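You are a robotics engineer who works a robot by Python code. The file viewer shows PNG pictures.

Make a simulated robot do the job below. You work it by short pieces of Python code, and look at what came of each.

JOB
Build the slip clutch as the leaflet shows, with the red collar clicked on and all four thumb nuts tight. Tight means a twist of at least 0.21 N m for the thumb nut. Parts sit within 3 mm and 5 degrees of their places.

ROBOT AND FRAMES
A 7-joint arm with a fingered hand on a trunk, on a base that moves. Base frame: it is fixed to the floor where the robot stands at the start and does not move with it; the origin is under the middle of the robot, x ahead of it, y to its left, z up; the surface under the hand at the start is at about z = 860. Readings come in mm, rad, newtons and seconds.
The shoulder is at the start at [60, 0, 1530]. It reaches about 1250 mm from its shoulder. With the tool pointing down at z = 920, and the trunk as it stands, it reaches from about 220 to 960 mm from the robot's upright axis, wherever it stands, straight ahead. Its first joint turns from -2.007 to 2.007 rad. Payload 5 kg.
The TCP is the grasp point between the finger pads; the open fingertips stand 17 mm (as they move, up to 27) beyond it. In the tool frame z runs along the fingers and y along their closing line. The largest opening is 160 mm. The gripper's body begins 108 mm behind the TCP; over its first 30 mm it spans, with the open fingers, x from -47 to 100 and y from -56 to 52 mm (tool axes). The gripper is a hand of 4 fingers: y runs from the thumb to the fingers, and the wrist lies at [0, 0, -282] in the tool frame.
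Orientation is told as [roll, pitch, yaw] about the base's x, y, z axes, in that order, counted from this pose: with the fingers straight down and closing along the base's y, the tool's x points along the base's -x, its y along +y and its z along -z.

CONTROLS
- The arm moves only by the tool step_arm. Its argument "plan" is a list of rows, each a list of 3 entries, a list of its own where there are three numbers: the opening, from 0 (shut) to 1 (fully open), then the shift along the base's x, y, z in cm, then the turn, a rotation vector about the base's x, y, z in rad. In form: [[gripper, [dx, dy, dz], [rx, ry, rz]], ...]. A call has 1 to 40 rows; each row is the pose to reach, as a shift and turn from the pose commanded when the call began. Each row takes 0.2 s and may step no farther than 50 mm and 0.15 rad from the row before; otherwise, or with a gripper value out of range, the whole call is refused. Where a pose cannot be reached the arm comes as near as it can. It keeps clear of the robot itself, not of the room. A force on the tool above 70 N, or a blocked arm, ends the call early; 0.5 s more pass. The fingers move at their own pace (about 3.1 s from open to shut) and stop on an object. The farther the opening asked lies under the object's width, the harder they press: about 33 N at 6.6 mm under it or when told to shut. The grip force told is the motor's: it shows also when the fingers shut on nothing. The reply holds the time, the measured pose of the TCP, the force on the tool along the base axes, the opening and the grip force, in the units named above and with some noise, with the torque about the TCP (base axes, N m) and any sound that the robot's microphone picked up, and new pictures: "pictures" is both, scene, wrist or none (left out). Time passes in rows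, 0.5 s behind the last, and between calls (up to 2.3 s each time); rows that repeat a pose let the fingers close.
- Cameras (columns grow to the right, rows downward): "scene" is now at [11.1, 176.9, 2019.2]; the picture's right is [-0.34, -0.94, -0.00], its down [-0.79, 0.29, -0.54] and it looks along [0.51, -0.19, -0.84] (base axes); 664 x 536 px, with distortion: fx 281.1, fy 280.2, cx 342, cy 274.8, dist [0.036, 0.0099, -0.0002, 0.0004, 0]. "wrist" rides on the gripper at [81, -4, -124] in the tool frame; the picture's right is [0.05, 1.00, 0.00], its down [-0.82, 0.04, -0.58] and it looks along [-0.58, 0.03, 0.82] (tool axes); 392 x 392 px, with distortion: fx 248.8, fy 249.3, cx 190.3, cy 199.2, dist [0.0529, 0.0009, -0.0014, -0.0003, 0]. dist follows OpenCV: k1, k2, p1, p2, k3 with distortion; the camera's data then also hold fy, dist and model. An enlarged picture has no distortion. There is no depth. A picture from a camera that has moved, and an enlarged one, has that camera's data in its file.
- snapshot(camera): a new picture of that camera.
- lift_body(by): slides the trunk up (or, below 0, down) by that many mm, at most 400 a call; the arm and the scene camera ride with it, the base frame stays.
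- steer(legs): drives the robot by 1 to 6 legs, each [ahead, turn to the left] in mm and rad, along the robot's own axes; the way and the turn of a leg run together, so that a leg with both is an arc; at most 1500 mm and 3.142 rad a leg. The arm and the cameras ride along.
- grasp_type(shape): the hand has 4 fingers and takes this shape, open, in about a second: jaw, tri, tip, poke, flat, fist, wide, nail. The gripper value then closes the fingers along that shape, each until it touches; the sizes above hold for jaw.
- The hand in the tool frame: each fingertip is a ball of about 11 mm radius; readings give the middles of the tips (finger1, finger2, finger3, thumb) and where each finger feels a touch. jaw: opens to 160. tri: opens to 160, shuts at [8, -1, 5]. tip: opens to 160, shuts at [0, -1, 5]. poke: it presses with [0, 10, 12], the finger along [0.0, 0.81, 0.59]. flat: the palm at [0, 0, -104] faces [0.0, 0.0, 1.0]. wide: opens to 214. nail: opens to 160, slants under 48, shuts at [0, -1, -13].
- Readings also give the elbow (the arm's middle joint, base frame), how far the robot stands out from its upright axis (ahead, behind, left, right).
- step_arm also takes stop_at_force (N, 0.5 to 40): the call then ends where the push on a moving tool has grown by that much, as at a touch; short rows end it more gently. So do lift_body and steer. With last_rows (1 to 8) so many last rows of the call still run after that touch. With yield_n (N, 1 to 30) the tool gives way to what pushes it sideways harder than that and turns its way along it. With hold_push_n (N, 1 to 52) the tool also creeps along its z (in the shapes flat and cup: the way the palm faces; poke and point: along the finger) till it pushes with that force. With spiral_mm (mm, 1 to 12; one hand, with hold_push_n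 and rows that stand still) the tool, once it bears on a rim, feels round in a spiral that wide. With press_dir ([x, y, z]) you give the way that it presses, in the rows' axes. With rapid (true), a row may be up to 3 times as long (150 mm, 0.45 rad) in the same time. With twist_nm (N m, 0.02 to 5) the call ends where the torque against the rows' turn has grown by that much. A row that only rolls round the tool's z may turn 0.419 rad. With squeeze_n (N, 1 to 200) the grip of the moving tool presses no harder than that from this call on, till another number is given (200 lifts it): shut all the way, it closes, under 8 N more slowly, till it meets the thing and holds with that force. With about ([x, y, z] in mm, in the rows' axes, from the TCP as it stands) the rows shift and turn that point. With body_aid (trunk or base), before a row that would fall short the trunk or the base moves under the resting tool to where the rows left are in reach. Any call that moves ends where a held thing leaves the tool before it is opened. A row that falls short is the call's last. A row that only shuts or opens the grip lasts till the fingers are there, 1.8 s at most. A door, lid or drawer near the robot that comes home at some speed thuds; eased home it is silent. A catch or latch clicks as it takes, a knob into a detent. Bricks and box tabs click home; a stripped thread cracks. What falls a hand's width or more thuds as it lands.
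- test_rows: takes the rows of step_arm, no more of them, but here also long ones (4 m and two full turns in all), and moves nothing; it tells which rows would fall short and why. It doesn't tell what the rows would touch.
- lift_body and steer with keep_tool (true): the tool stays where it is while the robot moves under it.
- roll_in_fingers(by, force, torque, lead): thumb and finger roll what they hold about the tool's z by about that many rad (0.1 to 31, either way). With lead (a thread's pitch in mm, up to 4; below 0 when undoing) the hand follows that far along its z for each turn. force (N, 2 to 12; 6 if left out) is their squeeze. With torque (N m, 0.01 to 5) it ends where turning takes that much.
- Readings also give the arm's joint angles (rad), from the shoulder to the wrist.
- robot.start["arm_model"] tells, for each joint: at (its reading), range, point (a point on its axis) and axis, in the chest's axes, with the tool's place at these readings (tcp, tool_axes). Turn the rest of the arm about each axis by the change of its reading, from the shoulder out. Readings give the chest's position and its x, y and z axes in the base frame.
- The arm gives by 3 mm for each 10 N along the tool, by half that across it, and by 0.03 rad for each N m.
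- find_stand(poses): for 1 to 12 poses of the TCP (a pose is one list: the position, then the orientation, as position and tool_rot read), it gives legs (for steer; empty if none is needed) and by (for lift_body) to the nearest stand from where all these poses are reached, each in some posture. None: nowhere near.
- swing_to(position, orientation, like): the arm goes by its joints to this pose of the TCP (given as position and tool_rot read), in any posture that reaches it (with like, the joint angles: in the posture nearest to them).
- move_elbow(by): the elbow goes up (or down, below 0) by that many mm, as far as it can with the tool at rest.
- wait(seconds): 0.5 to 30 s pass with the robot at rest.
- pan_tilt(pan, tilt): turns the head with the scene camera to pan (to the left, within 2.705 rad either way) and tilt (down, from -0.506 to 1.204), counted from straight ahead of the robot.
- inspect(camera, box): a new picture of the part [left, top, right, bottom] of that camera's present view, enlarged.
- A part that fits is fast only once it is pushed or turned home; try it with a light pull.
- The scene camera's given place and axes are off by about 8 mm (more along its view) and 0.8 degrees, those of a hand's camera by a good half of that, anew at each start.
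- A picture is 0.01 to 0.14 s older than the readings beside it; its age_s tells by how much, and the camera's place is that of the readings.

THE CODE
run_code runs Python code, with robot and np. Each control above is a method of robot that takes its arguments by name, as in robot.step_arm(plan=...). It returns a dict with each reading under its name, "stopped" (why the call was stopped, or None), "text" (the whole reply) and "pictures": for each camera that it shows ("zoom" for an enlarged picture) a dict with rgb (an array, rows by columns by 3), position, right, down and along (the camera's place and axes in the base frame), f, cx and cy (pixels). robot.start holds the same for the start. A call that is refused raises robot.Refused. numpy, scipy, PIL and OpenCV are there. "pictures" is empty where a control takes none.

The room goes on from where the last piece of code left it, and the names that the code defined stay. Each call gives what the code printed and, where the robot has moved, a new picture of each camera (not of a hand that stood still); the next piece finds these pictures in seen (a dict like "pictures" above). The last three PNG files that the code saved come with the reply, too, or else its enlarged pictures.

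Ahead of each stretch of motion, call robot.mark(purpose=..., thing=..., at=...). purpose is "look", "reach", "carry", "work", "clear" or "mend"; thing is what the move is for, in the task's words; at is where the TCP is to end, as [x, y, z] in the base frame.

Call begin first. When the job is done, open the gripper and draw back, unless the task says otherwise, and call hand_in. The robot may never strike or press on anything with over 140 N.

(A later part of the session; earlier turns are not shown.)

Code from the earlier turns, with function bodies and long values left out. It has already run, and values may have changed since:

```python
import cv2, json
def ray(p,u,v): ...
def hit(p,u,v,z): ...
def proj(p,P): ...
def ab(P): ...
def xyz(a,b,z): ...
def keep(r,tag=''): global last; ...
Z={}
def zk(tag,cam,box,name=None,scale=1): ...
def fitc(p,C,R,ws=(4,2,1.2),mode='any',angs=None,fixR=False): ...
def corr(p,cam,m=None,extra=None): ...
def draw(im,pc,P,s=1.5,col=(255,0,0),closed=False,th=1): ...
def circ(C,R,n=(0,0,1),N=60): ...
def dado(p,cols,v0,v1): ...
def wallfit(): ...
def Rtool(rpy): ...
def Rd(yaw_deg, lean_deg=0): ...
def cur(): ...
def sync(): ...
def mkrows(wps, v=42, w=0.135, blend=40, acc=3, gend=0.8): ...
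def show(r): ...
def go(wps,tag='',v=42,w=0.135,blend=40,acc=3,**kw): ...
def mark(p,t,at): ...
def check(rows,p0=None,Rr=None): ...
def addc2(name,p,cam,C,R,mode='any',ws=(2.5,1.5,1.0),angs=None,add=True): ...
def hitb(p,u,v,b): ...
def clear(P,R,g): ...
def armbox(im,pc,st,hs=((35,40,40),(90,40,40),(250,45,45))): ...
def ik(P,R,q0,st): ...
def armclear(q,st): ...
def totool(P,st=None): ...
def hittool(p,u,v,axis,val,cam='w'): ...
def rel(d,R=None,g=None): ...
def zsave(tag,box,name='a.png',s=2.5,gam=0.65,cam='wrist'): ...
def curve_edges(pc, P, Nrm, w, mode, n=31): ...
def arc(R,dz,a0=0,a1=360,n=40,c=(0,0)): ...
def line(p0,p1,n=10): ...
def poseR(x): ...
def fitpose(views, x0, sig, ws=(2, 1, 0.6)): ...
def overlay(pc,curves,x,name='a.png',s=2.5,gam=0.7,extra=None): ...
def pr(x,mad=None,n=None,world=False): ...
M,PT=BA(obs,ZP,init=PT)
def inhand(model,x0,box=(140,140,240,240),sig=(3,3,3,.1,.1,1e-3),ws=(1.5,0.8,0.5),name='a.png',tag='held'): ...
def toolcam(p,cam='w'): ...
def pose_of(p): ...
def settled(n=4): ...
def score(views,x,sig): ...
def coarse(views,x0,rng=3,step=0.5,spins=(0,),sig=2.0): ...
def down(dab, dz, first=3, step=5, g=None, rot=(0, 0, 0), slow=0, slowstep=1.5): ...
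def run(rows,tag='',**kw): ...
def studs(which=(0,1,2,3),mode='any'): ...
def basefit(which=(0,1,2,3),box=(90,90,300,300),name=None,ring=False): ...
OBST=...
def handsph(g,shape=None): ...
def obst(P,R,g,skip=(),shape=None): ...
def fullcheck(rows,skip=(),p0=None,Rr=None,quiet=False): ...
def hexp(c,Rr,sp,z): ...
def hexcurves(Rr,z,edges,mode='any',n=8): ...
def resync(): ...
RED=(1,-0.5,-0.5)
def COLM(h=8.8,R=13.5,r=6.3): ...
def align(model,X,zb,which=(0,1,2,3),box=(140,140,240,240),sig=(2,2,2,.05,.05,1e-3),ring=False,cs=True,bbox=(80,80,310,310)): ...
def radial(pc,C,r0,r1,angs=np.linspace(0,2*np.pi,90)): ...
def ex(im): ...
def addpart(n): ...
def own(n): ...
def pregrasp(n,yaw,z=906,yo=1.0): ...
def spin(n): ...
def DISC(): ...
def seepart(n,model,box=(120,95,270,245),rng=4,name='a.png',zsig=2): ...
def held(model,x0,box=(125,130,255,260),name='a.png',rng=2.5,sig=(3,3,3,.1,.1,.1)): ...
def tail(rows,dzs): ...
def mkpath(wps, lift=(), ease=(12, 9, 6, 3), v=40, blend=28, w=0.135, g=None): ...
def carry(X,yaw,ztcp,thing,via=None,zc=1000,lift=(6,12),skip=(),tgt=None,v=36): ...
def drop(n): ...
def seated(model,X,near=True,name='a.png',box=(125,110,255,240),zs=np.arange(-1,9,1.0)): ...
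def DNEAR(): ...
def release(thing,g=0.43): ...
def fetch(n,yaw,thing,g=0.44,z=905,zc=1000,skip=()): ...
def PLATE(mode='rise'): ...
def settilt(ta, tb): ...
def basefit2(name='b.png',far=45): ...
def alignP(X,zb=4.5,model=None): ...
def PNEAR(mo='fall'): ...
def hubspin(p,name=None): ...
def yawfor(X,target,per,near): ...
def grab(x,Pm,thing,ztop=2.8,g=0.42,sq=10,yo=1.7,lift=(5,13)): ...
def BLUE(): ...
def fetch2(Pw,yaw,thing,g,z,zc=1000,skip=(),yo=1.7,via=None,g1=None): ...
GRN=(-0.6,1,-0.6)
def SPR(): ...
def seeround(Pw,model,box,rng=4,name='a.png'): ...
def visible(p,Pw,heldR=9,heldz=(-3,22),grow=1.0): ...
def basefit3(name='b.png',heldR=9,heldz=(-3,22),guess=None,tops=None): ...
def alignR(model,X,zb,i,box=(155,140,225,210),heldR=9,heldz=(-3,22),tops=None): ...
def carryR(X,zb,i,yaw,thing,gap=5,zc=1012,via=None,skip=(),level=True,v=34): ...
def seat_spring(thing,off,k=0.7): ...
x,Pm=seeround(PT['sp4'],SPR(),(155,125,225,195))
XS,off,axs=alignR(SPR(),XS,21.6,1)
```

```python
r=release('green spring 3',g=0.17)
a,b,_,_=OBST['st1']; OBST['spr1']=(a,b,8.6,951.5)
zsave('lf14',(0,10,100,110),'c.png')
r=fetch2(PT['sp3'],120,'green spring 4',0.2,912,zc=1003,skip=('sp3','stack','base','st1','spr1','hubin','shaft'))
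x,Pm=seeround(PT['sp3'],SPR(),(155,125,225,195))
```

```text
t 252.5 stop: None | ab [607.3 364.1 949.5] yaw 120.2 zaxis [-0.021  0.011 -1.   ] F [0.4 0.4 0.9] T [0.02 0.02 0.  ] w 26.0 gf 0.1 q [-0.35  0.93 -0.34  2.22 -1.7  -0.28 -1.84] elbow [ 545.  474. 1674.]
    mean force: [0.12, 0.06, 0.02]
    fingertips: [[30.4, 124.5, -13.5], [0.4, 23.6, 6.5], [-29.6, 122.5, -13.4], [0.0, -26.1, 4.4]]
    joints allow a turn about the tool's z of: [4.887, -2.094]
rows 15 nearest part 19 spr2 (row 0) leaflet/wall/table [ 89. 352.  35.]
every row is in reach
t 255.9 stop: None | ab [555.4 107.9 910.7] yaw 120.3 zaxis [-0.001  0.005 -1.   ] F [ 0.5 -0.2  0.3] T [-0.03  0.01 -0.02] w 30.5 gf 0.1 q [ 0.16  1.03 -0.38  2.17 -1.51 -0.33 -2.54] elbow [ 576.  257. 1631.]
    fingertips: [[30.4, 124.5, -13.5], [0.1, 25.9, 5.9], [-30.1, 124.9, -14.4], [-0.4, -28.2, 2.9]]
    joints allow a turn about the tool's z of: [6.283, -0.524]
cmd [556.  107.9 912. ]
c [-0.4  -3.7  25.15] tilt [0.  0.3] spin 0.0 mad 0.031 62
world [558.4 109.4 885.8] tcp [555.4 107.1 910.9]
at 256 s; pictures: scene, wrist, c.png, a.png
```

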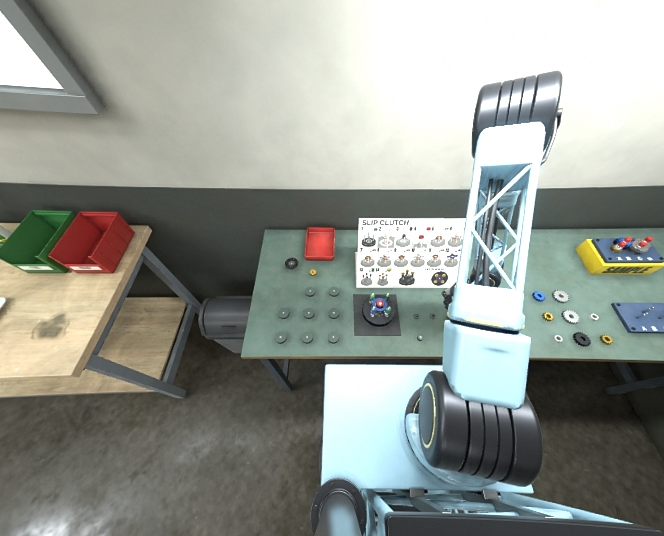

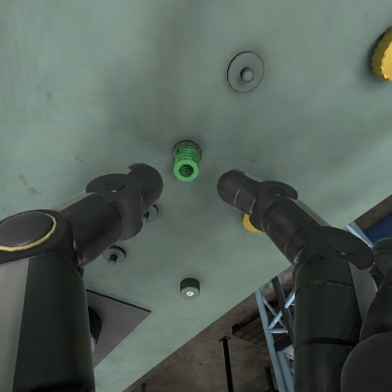

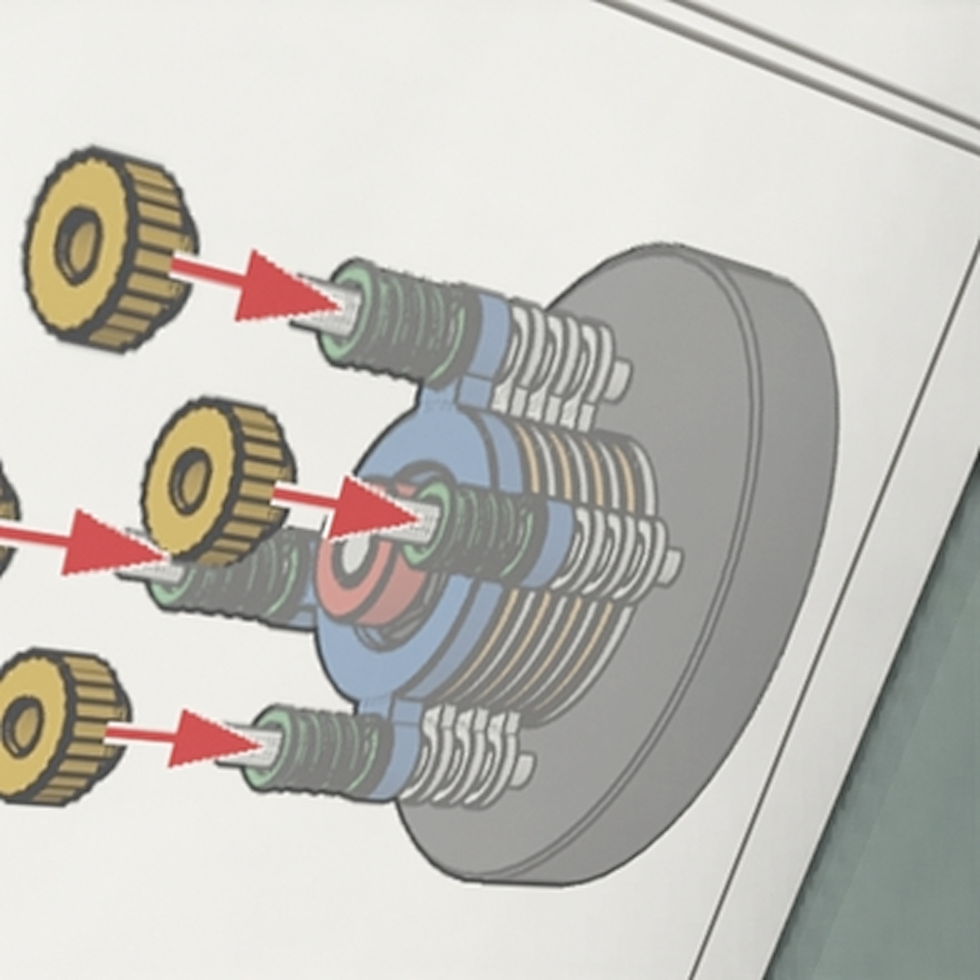

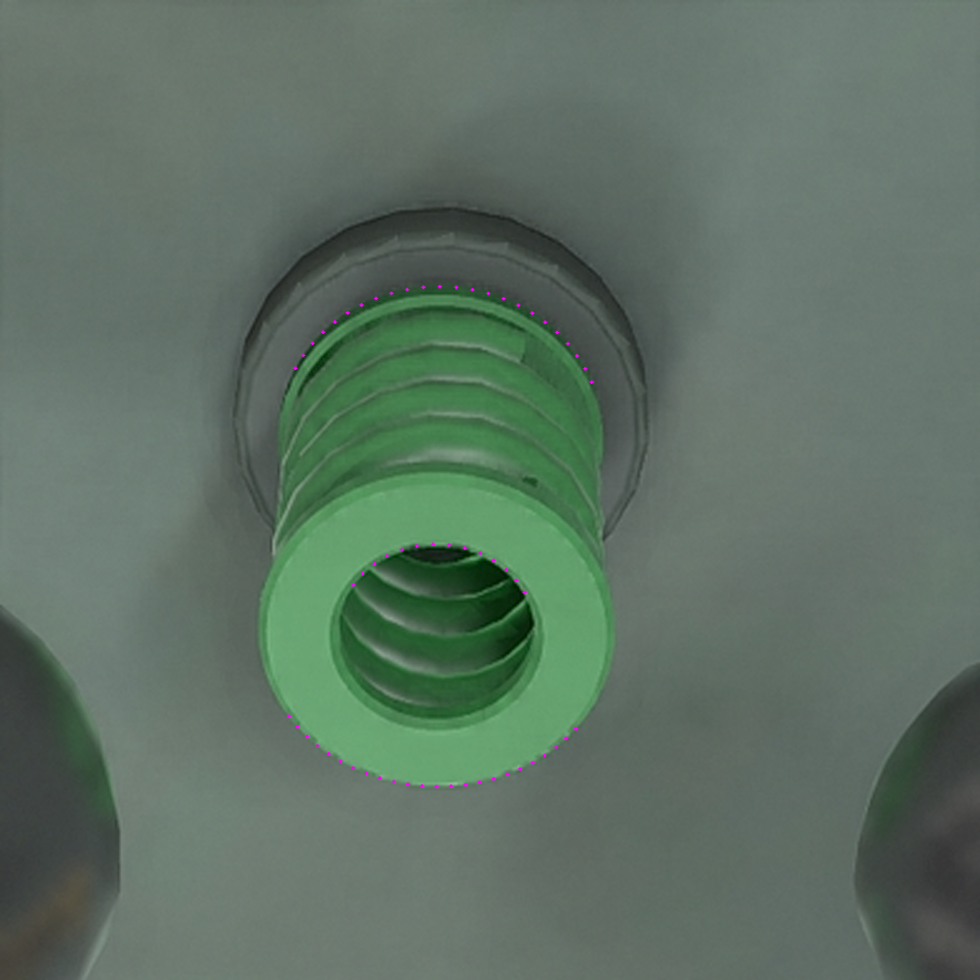

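```python
r=grab(x,Pm,'green spring 4',ztop=-1.2,g=0.17,sq=6,yo=1.2,lift=(5,13,23))
XS=held(SPR(),np.r_[0,-1.2,-1.5,0,0,0],box=(155,140,225,210),sig=(3,3,1.5,.1,.1,1e-3))
```

```text
to [557.6 109.6 885.2]
t 259.2 stop: None | ab [558.6 109.8 908.1] yaw 120.1 zaxis [ 0.001  0.006 -1.   ] F [0.4 0.7 0.2] T [-0.02  0.01 -0.02] w 14.8 gf 6.3 q [ 0.16  1.03 -0.38  2.16 -1.5  -0.32 -2.54] elbow [ 582.  257. 1629.]
    fingertips: [[30.0, 99.1, 3.0], [0.2, 17.1, 5.7], [-30.1, 99.2, 2.9], [0.6, -18.3, 3.8]]
    touch: [-, [-0.1, 8.6, 6.4], -, [0.7, -7.5, 4.5]]
    joints allow a turn about the tool's z of: [6.283, -0.524]
c [-0.34 -0.13 -2.7 ] tilt [2. 1.] spin -0.0 mad 0.013 61
at 259 s; pictures: scene, wrist, a.png
```

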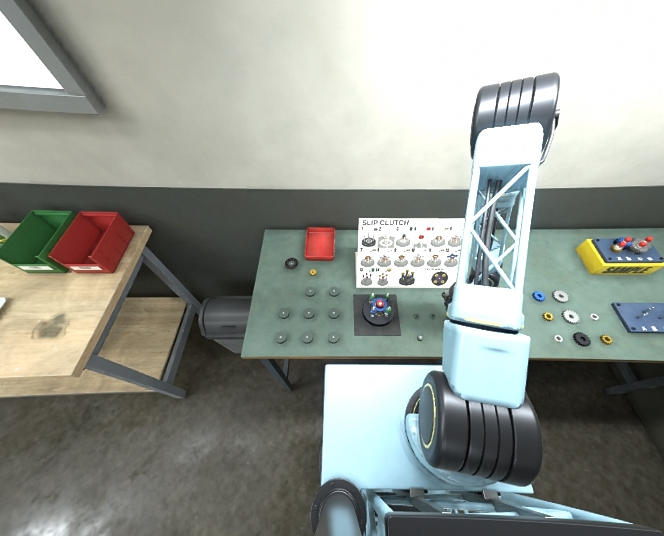

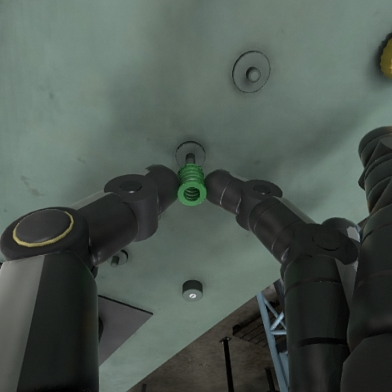

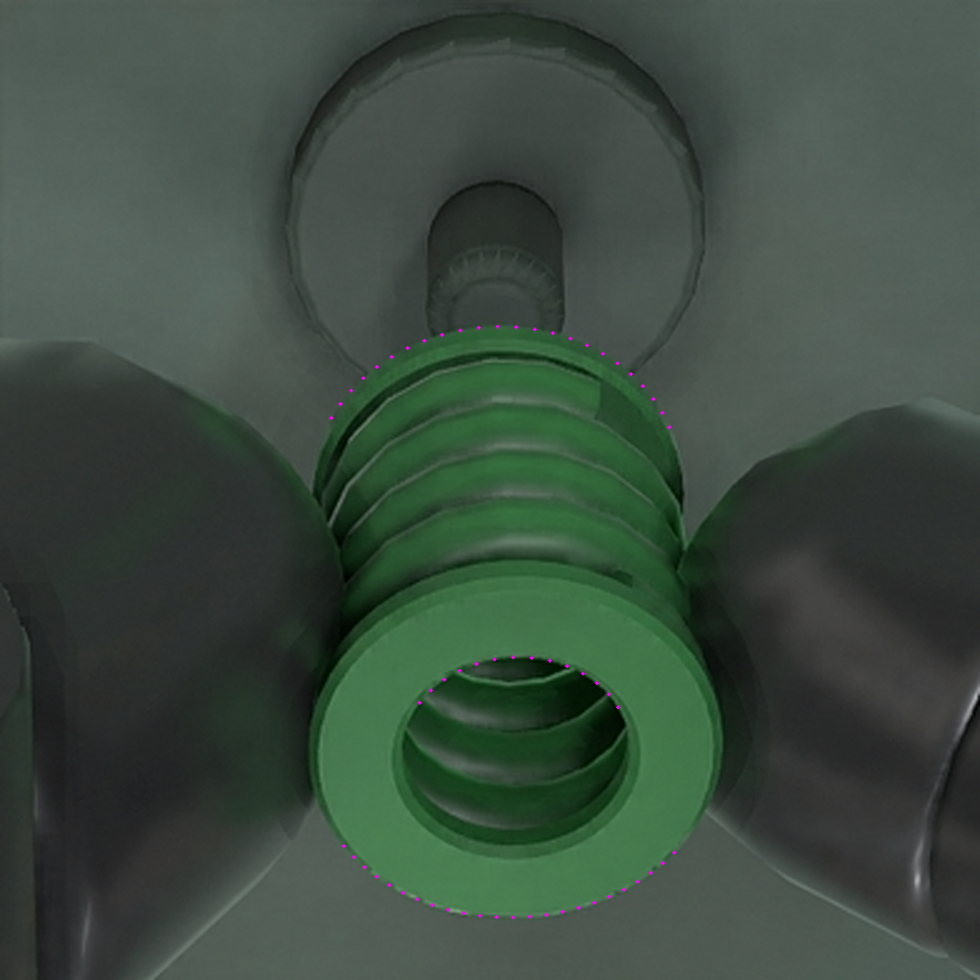

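```python
OBST['sp3']=(558,109,4,875)
r=carryR(XS,21.6,3,120,'green spring 4',skip=('sp3',))
XS,off,axs=alignR(SPR(),XS,21.6,3)
```

```text
rows 15 nearest part 12 st3 (row 14) leaflet/wall/table [107. 401.  37.]
every row is in reach
t 262.5 stop: None | ab [552.5 419.3 985.6] yaw 119.9 zaxis [-0.038 -0.001 -0.999] F [ 0.2 -0.5 -0.4] T [ 0.01 -0.02  0.03] w 14.8 gf 5.8 q [-0.39  0.81 -0.22  2.36 -1.73 -0.17 -1.72] elbow [ 505.  484. 1724.]
    fingertips: [[30.0, 99.1, 3.0], [0.2, 17.1, 5.7], [-30.1, 99.2, 2.9], [0.6, -18.3, 3.8]]
    touch: [-, [-0.6, 8.7, 5.5], -, [1.0, -8.1, 2.9]]
    joints allow a turn about the tool's z of: [4.712, -2.269]
cmd [552.5 418.5 986.8]
c [-0.23 -0.17 -2.81] tilt [2.1 0.9] spin -0.0 mad 0.017 62
6 features c [581.51 391.95 964.2 ] tilt [-0.  0.] spin -0.6 mad 0.03 127
bottom off [-1.6  -0.23] above tip 4.5 axis [ 0.003  0.003 -1.   ]
at 263 s; pictures: scene, wrist, a.png, b.png
```

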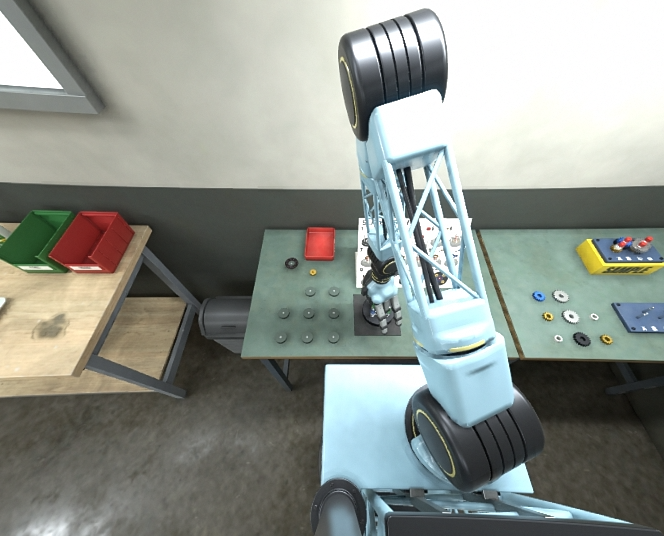

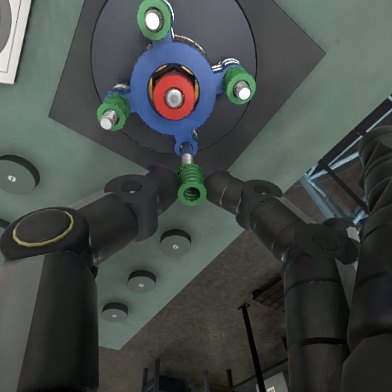

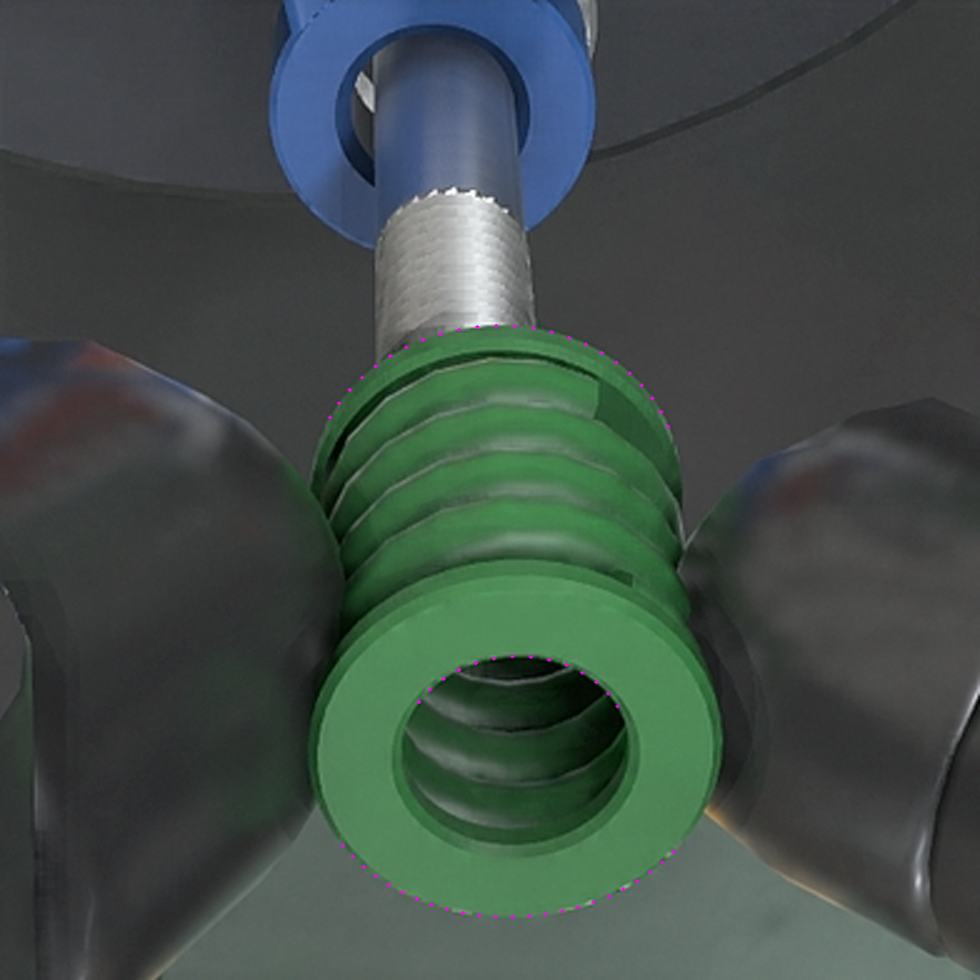

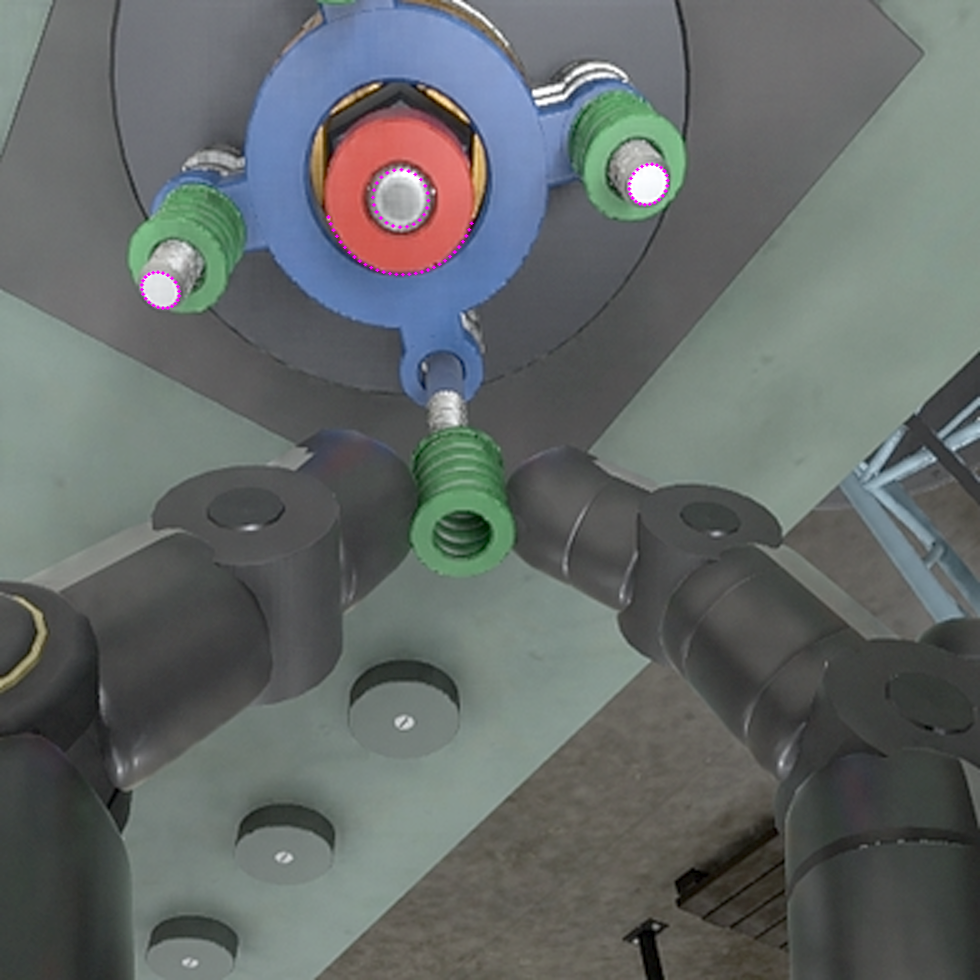

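```python
r=seat_spring('green spring 4',off,k=0.9)
```

```text
t 264.9 stop: None | ab [553.9 419.5 947.1] yaw 120.0 zaxis [-0.037  0.    -0.999] F [-0.   0.2  0.1] T [-0.01 -0.03 -0.03] w 14.9 gf 6.2 q [-0.4   0.9  -0.23  2.32 -1.4  -0.19 -2.03] elbow [ 531.  496. 1685.]
    fingertips: [[30.0, 99.1, 3.0], [-0.2, 16.4, 5.2], [-30.1, 99.2, 2.9], [0.1, -18.7, 2.5]]
    touch: [-, [-0.7, 7.8, 5.2], -, [0.7, -6.5, 3.6]]
    joints allow a turn about the tool's z of: [6.283, -1.047]
at 265 s; pictures: scene, wrist, a.png
```

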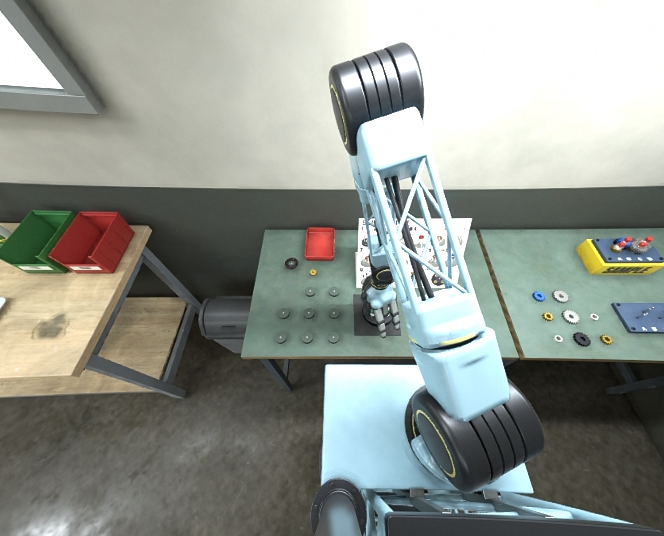

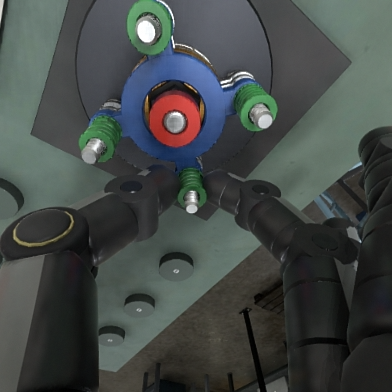

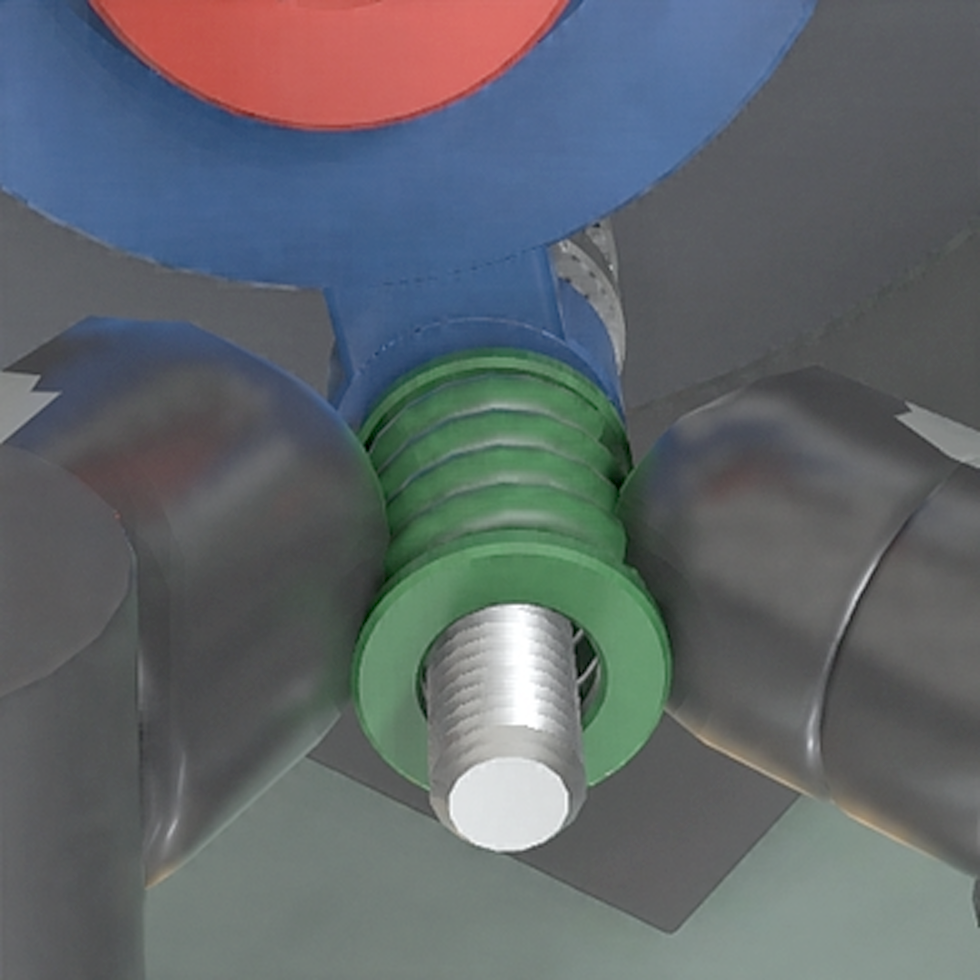

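```python
r=release('green spring 4',g=0.17)
a,b,_,_=OBST['st3']; OBST['spr3']=(a,b,8.6,951.5)
zsave('all4',(60,0,300,240),'a.png')
print(list(Z.keys()))
```

```text
t 266.4 stop: None | ab [554.6 419.2 946.8] yaw 119.9 zaxis [-0.034 -0.001 -0.999] F [-0.1 -0.4  0.3] T [0.02 0.02 0.01] w 28.2 gf 0.1 q [-0.4   0.9  -0.23  2.32 -1.4  -0.19 -2.03] elbow [ 535.  495. 1685.]
    mean force: [-0.14, 0.08, 0.2]
    fingertips: [[30.1, 123.6, -14.1], [-0.1, 24.0, 5.9], [-29.1, 122.6, -13.6], [-0.5, -25.4, 4.1]]
    joints allow a turn about the tool's z of: [6.283, -1.047]
['d1_w1', 'd1_w2', 'd1_s1', 's2_wall', 'w2_wash', 's2_mid', 's2_left', 's2_base', 'w2_hub', 's2_hand', 's3_base', 's3_mid', 's3_left', 'w3_wash', 'w3_back', 'w3_nut', 's4_hand', 'w4_wash', 'w4_tips', 's5_hand', 'w5_wash', 'w6_wash', 'w7', 'w8', 'w8_shaft', 'w8_st', 'w8_wash', 'w8_all', 'held', 'w9', 'w10', 'w10b', 'w11', 'bf', 'w12', 'w13', 'h1', 'h2', 'h3', 'h4', 'c1', 'c2', 'c3', 'c4', 'c5', 'c6', 'c7', 'd_low1', 'd_low2', 'c9', 'd2a', 'see', 'seat', 'bf2', 'B_w', 'n3_w', 'n3_w2', 'sp_a', 'sp1on', 'sp1rel', 'on', 'rel', 'n1_a', 'n1_b', 'lf14', 'all4']
at 266 s; pictures: scene, wrist, a.png
```

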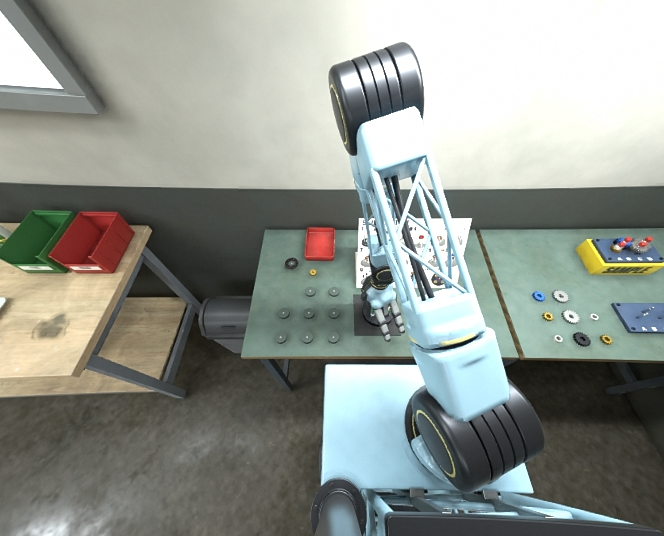

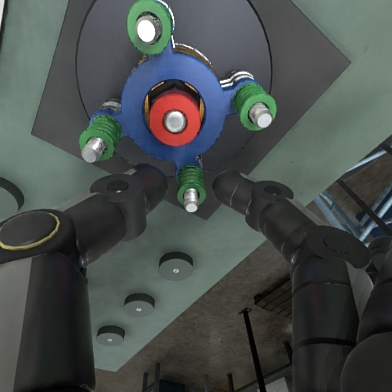

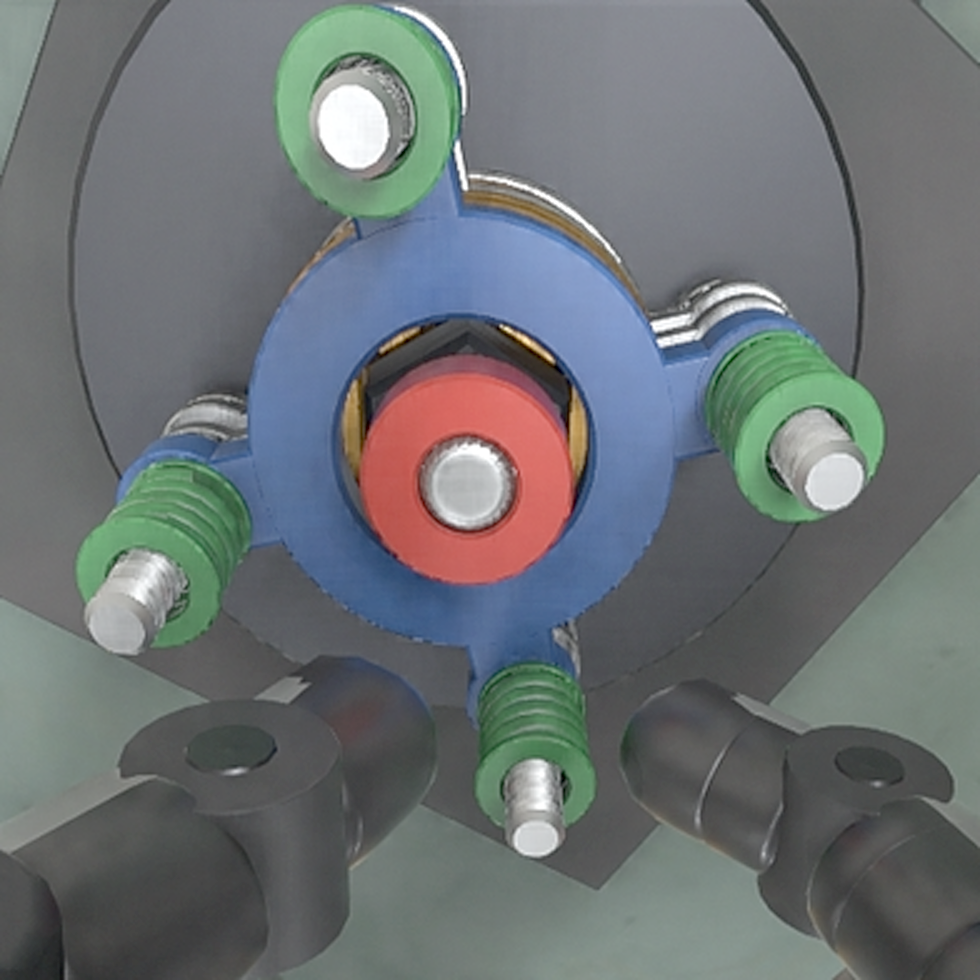

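```python
p=corr(Z['n1_a'],'w');print(p['rgb'].shape,ab(p['position']))
def H(u,v,z): return hit(p,(u+.5)/2.5-.5,(v+.5)/2.5-.5,z)
c0=H(523,520,875);print(ab(c0))
f=fitc(p,c0,5.0,ws=(0.8,0.5,0.3));print(ab(f['C']),f['R'],f['mad'],f['n'])
C=f['C']
for nm,(u,v) in dict(t1=(447,200),t2=(363,252),t3=(295,325),t4=(239,412),t5=(205,500),t6=(196,585),t7=(847,368),t8=(822,290),t9=(422,843),t10=(500,838),f1=(455,215),f2=(375,268),f3=(252,415),v1=(415,242),v2=(335,300)).items():
    d=H(u,v,875)-C;print(nm,np.hypot(*d[:2]).round(2),np.degrees(np.arctan2(d[1],d[0])).round(1))
def depth(top,bot,zt=874.5):
    T=H(*top,zt);o,d=ray(p,(bot[0]+.5)/2.5-.5,(bot[1]+.5)/2.5-.5);t=((T-o)[:2]@d[:2])/(d[:2]@d[:2]);Q=o+t*d;return (T[2]-Q[2]).round(2),np.linalg.norm((Q-T)[:2]).round(2)
for t,b in [((447,200),(387,170)),((363,252),(303,222)),((295,325),(231,293)),((239,412),(180,375)),((205,500),(150,460)),((196,585),(140,545))]: print(depth(t,b))
# hole features: radius as a function of assumed z
for nm,pts in dict(boretop=[(617,490),(600,560),(540,617),(490,626)],step=[(548,450),(520,530),(460,572),(420,581)],step2=[(538,445),(515,520),(460,562)],bot=[(508,425),(495,485),(450,537),(418,552)]).items():
    for z in (874,872,870,868,866,864,862,860):
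        rr=[np.linalg.norm((H(u,v,z)-C)[:2]) for u,v in pts];print(nm,z,np.round(rr,2))
```

```text
(392, 392, 3) [ 561.076  -39.127 1033.424]
[492.521 -10.253 875.   ]
[492.513 -10.086 875.   ] 5.324898211909859 0.010783126471004323 72
t1 14.34 -93.8
t2 14.47 -79.2
t3 14.33 -64.8
t4 14.32 -49.5
t5 14.36 -34.9
t6 14.22 -20.5
t7 13.96 176.0
t8 13.99 -169.0
t9 14.0 54.9
t10 13.97 69.8
f1 13.62 -94.5
f2 13.58 -79.6
f3 13.72 -49.8
v1 13.46 -87.1
v2 13.72 -71.7
(np.float64(7.91), np.float64(0.19))
(np.float64(8.27), np.float64(0.06))
(np.float64(9.09), np.float64(0.11))
(np.float64(9.0), np.float64(0.04))
(np.float64(8.77), np.float64(0.03))
(np.float64(8.71), np.float64(0.19))
boretop 874 [4.45 4.66 4.73 4.54]
boretop 872 [5.24 5.65 5.58 5.09]
boretop 870 [6.09 6.65 6.47 5.75]
boretop 868 [6.96 7.64 7.38 6.49]
boretop 866 [7.87 8.63 8.31 7.28]
boretop 864 [8.78 9.62 9.25 8.11]
boretop 862 [ 9.71 10.61 10.2   8.96]
boretop 860 [10.65 11.6  11.15  9.84]
step 874 [2.95 0.61 2.89 4.41]
step 872 [2.96 1.52 2.86 4.12]
step 870 [3.24 2.45 3.11 4.01]
step 868 [3.74 3.39 3.59 4.11]
step 866 [4.38 4.33 4.22 4.39]
step 864 [5.11 5.27 4.95 4.84]
step 862 [5.89 6.21 5.73 5.4 ]
step 860 [6.72 7.15 6.55 6.05]
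step2 874 [3.06 0.08 2.66]
step2 872 [2.9  1.01 2.51]
step2 870 [3.03 1.94 2.69]
step2 868 [3.4  2.88 3.14]
step2 866 [3.97 3.82 3.77]
step2 864 [4.64 4.75 4.5 ]
step2 862 [5.39 5.69 5.29]
step2 860 [6.19 6.62 6.11]
bot 874 [4.06 1.86 2.77 4.18]
bot 872 [3.53 1.09 2.2  3.64]
bot 870 [3.16 0.77 1.91 3.26]
bot 868 [3.03 1.29 2.02 3.1 ]
bot 866 [3.15 2.1  2.49 3.19]
bot 864 [3.51 2.97 3.15 3.52]
bot 862 [4.05 3.86 3.92 4.02]
bot 860 [4.69 4.75 4.73 4.65]
at 266 s; pictures: none, as the robot has not moved
```

```python
# pitch from the zoom of spring 4's stud
p=zsave('thr',(176,180,206,220),'a.png',gam=1.0);pc=corr(p,'w')
f=fitc(pc,hit(pc,*[ (191.5-176)/30*p['rgb'].shape[1],(208.5-180)/40*p['rgb'].shape[0]],962.9),3.0,ws=(1.5,.8,.4));print(p['rgb'].shape,ab(f['C']),f['R'],f['mad'])
C=f['C'];v=pc['position']-C;a0=np.arctan2(v[1],v[0]);zs=np.arange(-10,-1.5,0.05);g=cv2.cvtColor(p['rgb'],cv2.COLOR_RGB2GRAY).astype(np.float32)
from scipy.ndimage import map_coordinates,gaussian_filter1d
S=0
for da in np.radians(np.arange(-50,51,10)):
    uv=proj(pc,C+np.c_[4*np.cos(a0+da)+0*zs,4*np.sin(a0+da)+0*zs,zs]);s=map_coordinates(g,[uv[:,1],uv[:,0]],order=1);s=s-gaussian_filter1d(s,20)
    ps=np.arange(0.6,2.2,0.01);S=S+np.array([abs((s*np.exp(2j*np.pi*zs/q)).sum()) for q in ps])**2
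print('pitch',ps[S.argmax()],(S/S.max())[::10].round(2))
print(RED,GRN)
```

```text
(392, 392, 3) [552.752 419.527 962.9  ] 2.9681636723800584 0.014709373386073477
pitch 1.2500000000000004 [0.1  0.01 0.01 0.01 0.03 0.02 0.75 0.83 0.14 0.02 0.06 0.02 0.   0.01 0.02 0.02]
(1, -0.5, -0.5) (-0.6, 1, -0.6)
at 266 s; pictures: a.png
```

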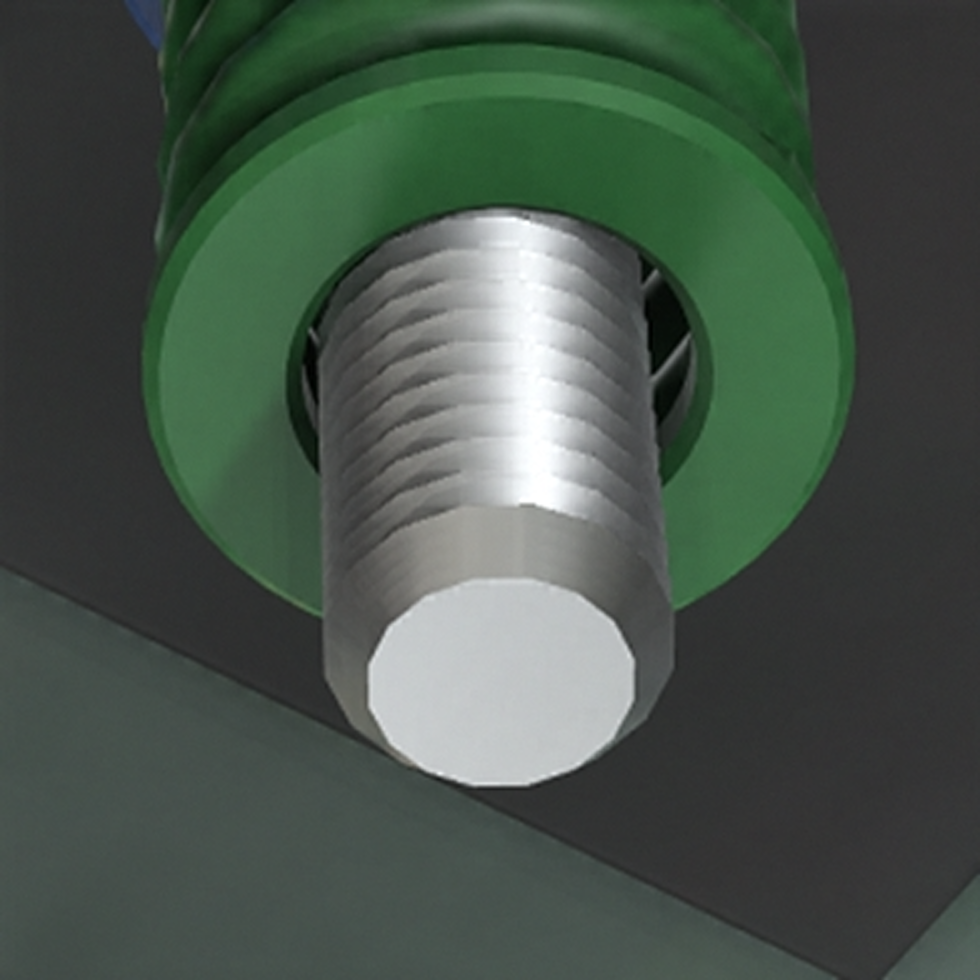

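```python
def star(Rr,Rv,dz,spin=0,a0=0,a1=360,c=(0,0)):
    # points on the flanks of the 24 ridges; angles (deg) counted in the tool frame, the spin of the nut taken out
    P=[];N=[]
    for k in range(48):
        t0,t1=np.radians([k*7.5,(k+1)*7.5]);r0,r1=(Rr,Rv) if k%2==0 else (Rv,Rr)
        A=r0*np.array([np.cos(t0),np.sin(t0)]);B=r1*np.array([np.cos(t1),np.sin(t1)]);d=(B-A)/np.linalg.norm(B-A)
        m=(k+.5)*7.5+np.degrees(spin)
        if (m-a0)%360>(a1-a0): continue
        for s in(.3,.7): P.append(np.r_[A+s*(B-A),dz]);N.append([d[1],-d[0],0])
    return np.array(P),np.array(N)
BRS=(0.5,0.5,-1.0)
ND=dict(Rr=14.0,Rv=13.3,ch=0.5,th=9.5,Rh=5.3)
def NUT(spin=0,d=None,w=50,va=0,side=False):
    d=d or ND
    m=[(*arc(d['Rh'],0,n=30),'any'),(*star(d['Rr'],d['Rv'],d['ch'],spin,va+180-w,va+180+w),BRS),(*star(d['Rr'],d['Rv'],d['th'],spin,va-w,va+w),BRS),(*star(d['Rr']-d['ch'],d['Rv']-d['ch'],0,spin,va-w,va+w),'any')]
    return m
p=Z['n1_a'];tc=toolcam(p);Ph,Rh=pose_of(p);c=Rh.T@(xyz(492.5,-10.1,875)-Ph);up=Rh.T@np.array([0,0,-1.]);v=tc['position']-c;va=np.degrees(np.arctan2(v[1],v[0]))
best=max(((score([(tc,NUT(s,va=va,w=70))],np.r_[c,-up[1],up[0],s],1.5),s) for s in np.radians(np.arange(0,15,1))));print(best,va)
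x=np.r_[c,-up[1],up[0],best[1]]
for it in range(3):
    x,mad,k=fitpose([(tc,NUT(x[5],va=va,w=70))],x,[3,3,.3,.002,.002,.1],(.6,.35,.25));pr(x,mad,k)
    for P,N,m in NUT(x[5],va=va,w=70):
        R=poseR(x);Pw=x[:3]+P@R.T;e,ok=curve_edges(tc,Pw,N@R.T,0.35,m);u0=proj(tc,Pw);du=proj(tc,Pw+0.1*N@R.T)-u0
        res=((e-u0)*du).sum(1)/(du**2).sum(1)*0.1;print('  ',ok.sum(),len(ok),np.median(res[ok]).round(3),res[ok].std().round(3))
overlay(tc,NUT(x[5],va=va,w=70),x,'a.png',gam=1)
print(ab(Ph+Rh@x[:3]))
```

```text
(np.float64(5.876377835149635), np.float64(0.017453292519943295)) -67.6149255598342
c [52.57 62.69 35.72] tilt [-0.1  0.3] spin 0.8 mad 0.084 138
   30 30 0.016 0.078
   36 36 0.145 0.053
   35 36 0.128 0.034
   36 36 0.032 0.034
c [52.64 62.53 35.26] tilt [-0.1  0.3] spin 0.8 mad 0.056 138
   30 30 -0.003 0.049
   36 36 0.08 0.056
   36 36 0.11 0.033
   36 36 0.029 0.03
c [52.7  62.39 34.92] tilt [-0.1  0.3] spin 0.7 mad 0.042 138
   30 30 -0.015 0.046
   36 36 0.052 0.055
   36 36 0.081 0.034
   36 36 0.007 0.028
[493.091 -10.329 876.22 ]
at 266 s; pictures: a.png
```

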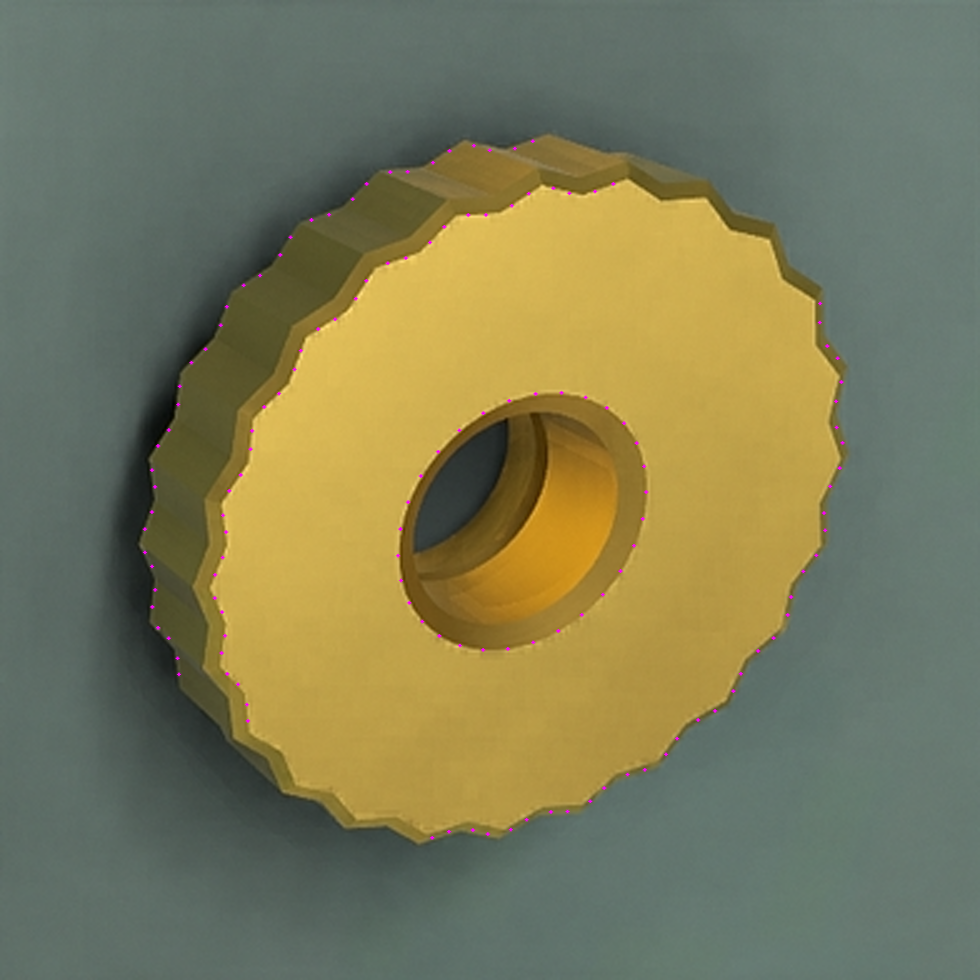

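```python
ND.update(Rr=14.05,Rv=13.4,th=9.6)
PT['nut1']=xyz(492.3,-10.1,875);OBST['nut1']=(492.3,-10.1,14,875)
r=fetch2(PT['nut2']+xyz(0.8,0.5,0),105,'thumb nut 1',0.28,903,zc=1006,skip=('nut2','stack','base','st3','spr3','hubin','shaft'))
def seenut(Pw,box=(150,118,230,198),name='a.png',rng=4):
    p=zk('see','wrist',box);tc=toolcam(p);Ph,Rh=pose_of(p);Pm=(Ph+np.array(last['position']))/2
    c=Rh.T@(Pw-Pm);up=Rh.T@np.array([0,0,-1.]);x=np.r_[c,-up[1],up[0],0]
    x=coarse([(tc,[(*arc(ND['Rh'],0,n=30),'any'),(*arc(13.7,.5,110,250,30),BRS),(*arc(13.7,ND['th'],-60,60,30),BRS)])],x,rng=rng,step=.4,sig=2.5)
    x[5]=max((score([(tc,NUT(s,w=70))],np.r_[x[:5],s],1.2),s) for s in np.radians(np.arange(0,15,1)))[1]
    z0=x[2]
    for it in range(2):
        x[2]=z0;x[3:5]=-up[1],up[0];x,mad,k=fitpose([(tc,NUT(x[5],w=70))],x,[3,3,.4,.003,.003,.1],(.7,.4,.25))
    pr(x,mad,k);overlay(tc,NUT(x[5],w=70),x,name,gam=.9);print('world',ab(Pm+Rh@x[:3]).round(1),'tcp',ab(Pm).round(1));return x,Pm
x,Pm=seenut(PT['nut2']+xyz(0.8,0.5,0))
```

```text
rows 16 nearest part 15 spr0 (row 0) leaflet/wall/table [135. 404.  26.]
every row is in reach
t 270.1 stop: None | ab [474.6 121.7 902.8] yaw 105.4 zaxis [ 0.004  0.    -1.   ] F [-0.4 -0.   0.1] T [0.02 0.04 0.  ] w 44.7 gf 0.1 q [ 0.01  1.14 -0.56  2.33 -1.14 -0.57 -2.62] elbow [ 609.  310. 1584.]
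    fingertips: [[30.0, 122.0, -12.3], [0.2, 33.6, 6.0], [-29.9, 123.3, -15.1], [0.2, -35.0, 3.9]]
    joints allow a turn about the tool's z of: [6.283, -0.873]
cmd [476.8 120.2 903. ]
c [-0.03 -3.76 27.11] tilt [-0.4  0.1] spin 2.9 mad 0.03 143
world [478.3 122.4 875.4] tcp [474.5 121.3 902.5]
at 270 s; pictures: scene, wrist, a.png
```

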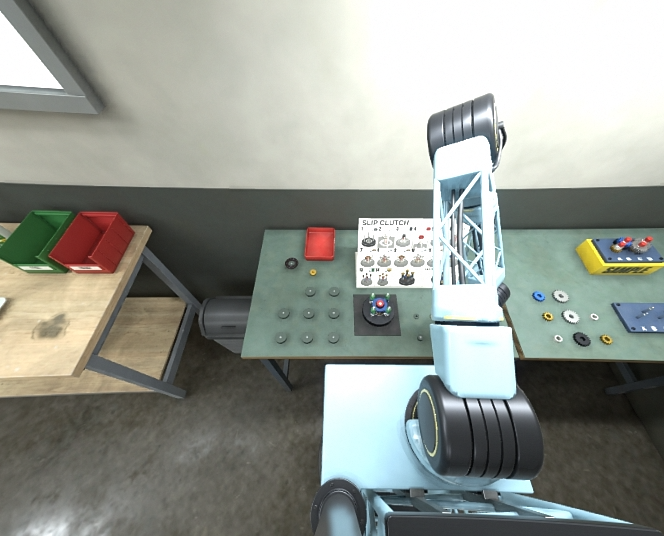

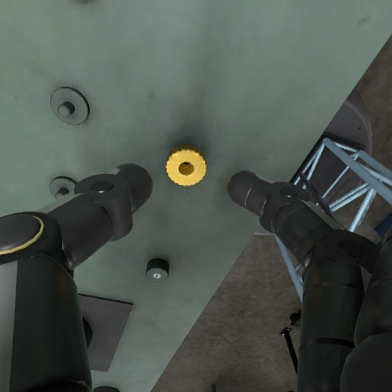

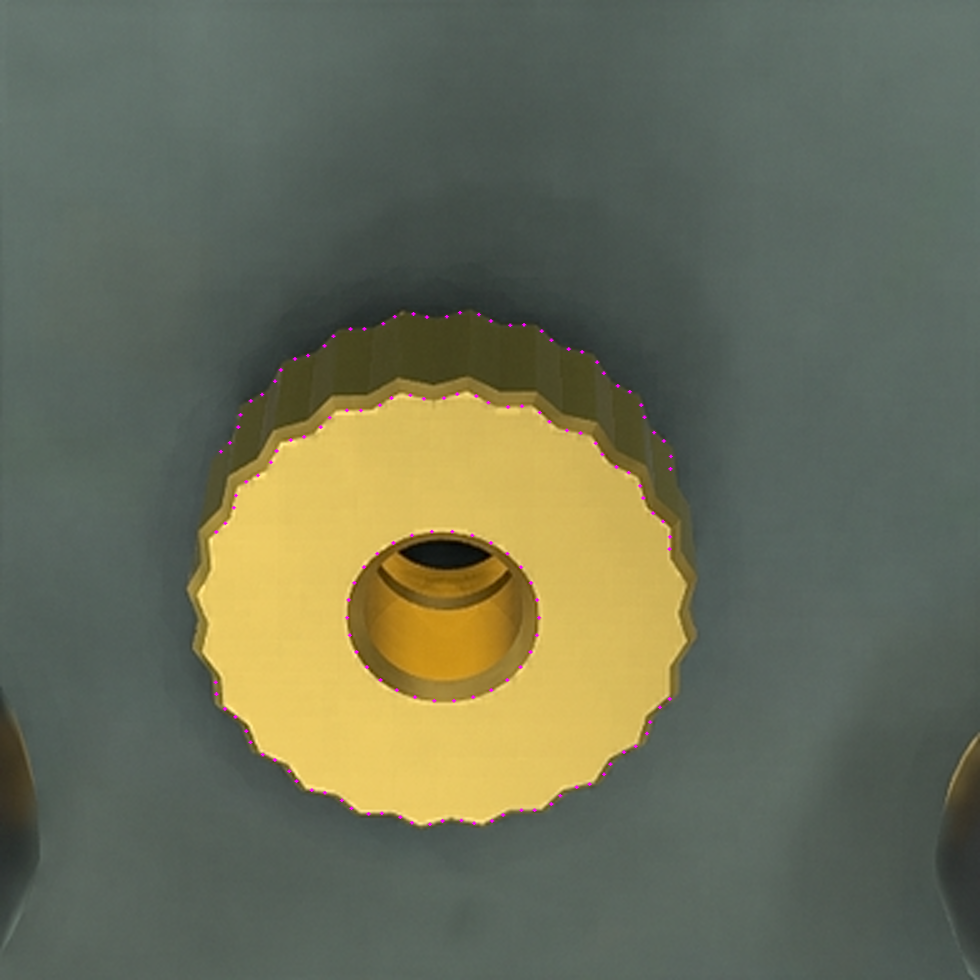

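```python
r=grab(x,Pm,'thumb nut 1',ztop=2.3,g=0.235,sq=6,yo=1.0,lift=(4,12))
def heldnut(x0,box=(150,140,230,220),name='a.png',rng=2.5,w=55,sig=(3,3,2,.1,.1,.1)):
    p=zk('held','wrist',box);tc=toolcam(p);x=np.array(x0,float)
    if rng:
        x=coarse([(tc,[(*arc(ND['Rh'],0,n=30),'any'),(*arc(13.7,.5,130,230,24),BRS),(*arc(13.2,0,-50,50,24),'any')])],x,rng=rng,step=.3,sig=2)
        x[5]=max((score([(tc,NUT(s,w=w))],np.r_[x[:5],s],1.2),s) for s in np.radians(np.arange(0,15,1)))[1]
    for ws in((1.0,.6,.4),(.5,.35,.25)): x,mad,k=fitpose([(tc,NUT(x[5],w=w))],x,sig,ws)
    pr(x,mad,k);overlay(tc,NUT(x[5],w=w),x,name,gam=.9);return x
XN=heldnut(np.r_[0,-1,2.3,0,0,0])
```

```text
to [478.5 121.7 878. ]
t 272.4 stop: None | ab [478.7 120.8 888.9] yaw 105.4 zaxis [ 0.004  0.    -1.   ] F [-0.3  0.3  0. ] T [-0.02 -0.01  0.02] w 28.1 gf 6.2 q [ 0.01  1.17 -0.56  2.31 -1.11 -0.57 -2.63] elbow [ 613.  312. 1570.]
    fingertips: [[29.8, 100.9, 1.2], [0.4, 20.4, 4.8], [-30.1, 99.9, 1.9], [0.1, -24.6, 2.3]]
    touch: [-, [-0.3, 12.9, 4.9], -, [0.6, -14.7, 4.3]]
    joints allow a turn about the tool's z of: [6.283, -0.873]
c [ 0.59 -2.07  2.97] tilt [ 0.6 -0.6] spin 2.4 mad 0.022 118
at 272 s; pictures: scene, wrist, a.png
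```

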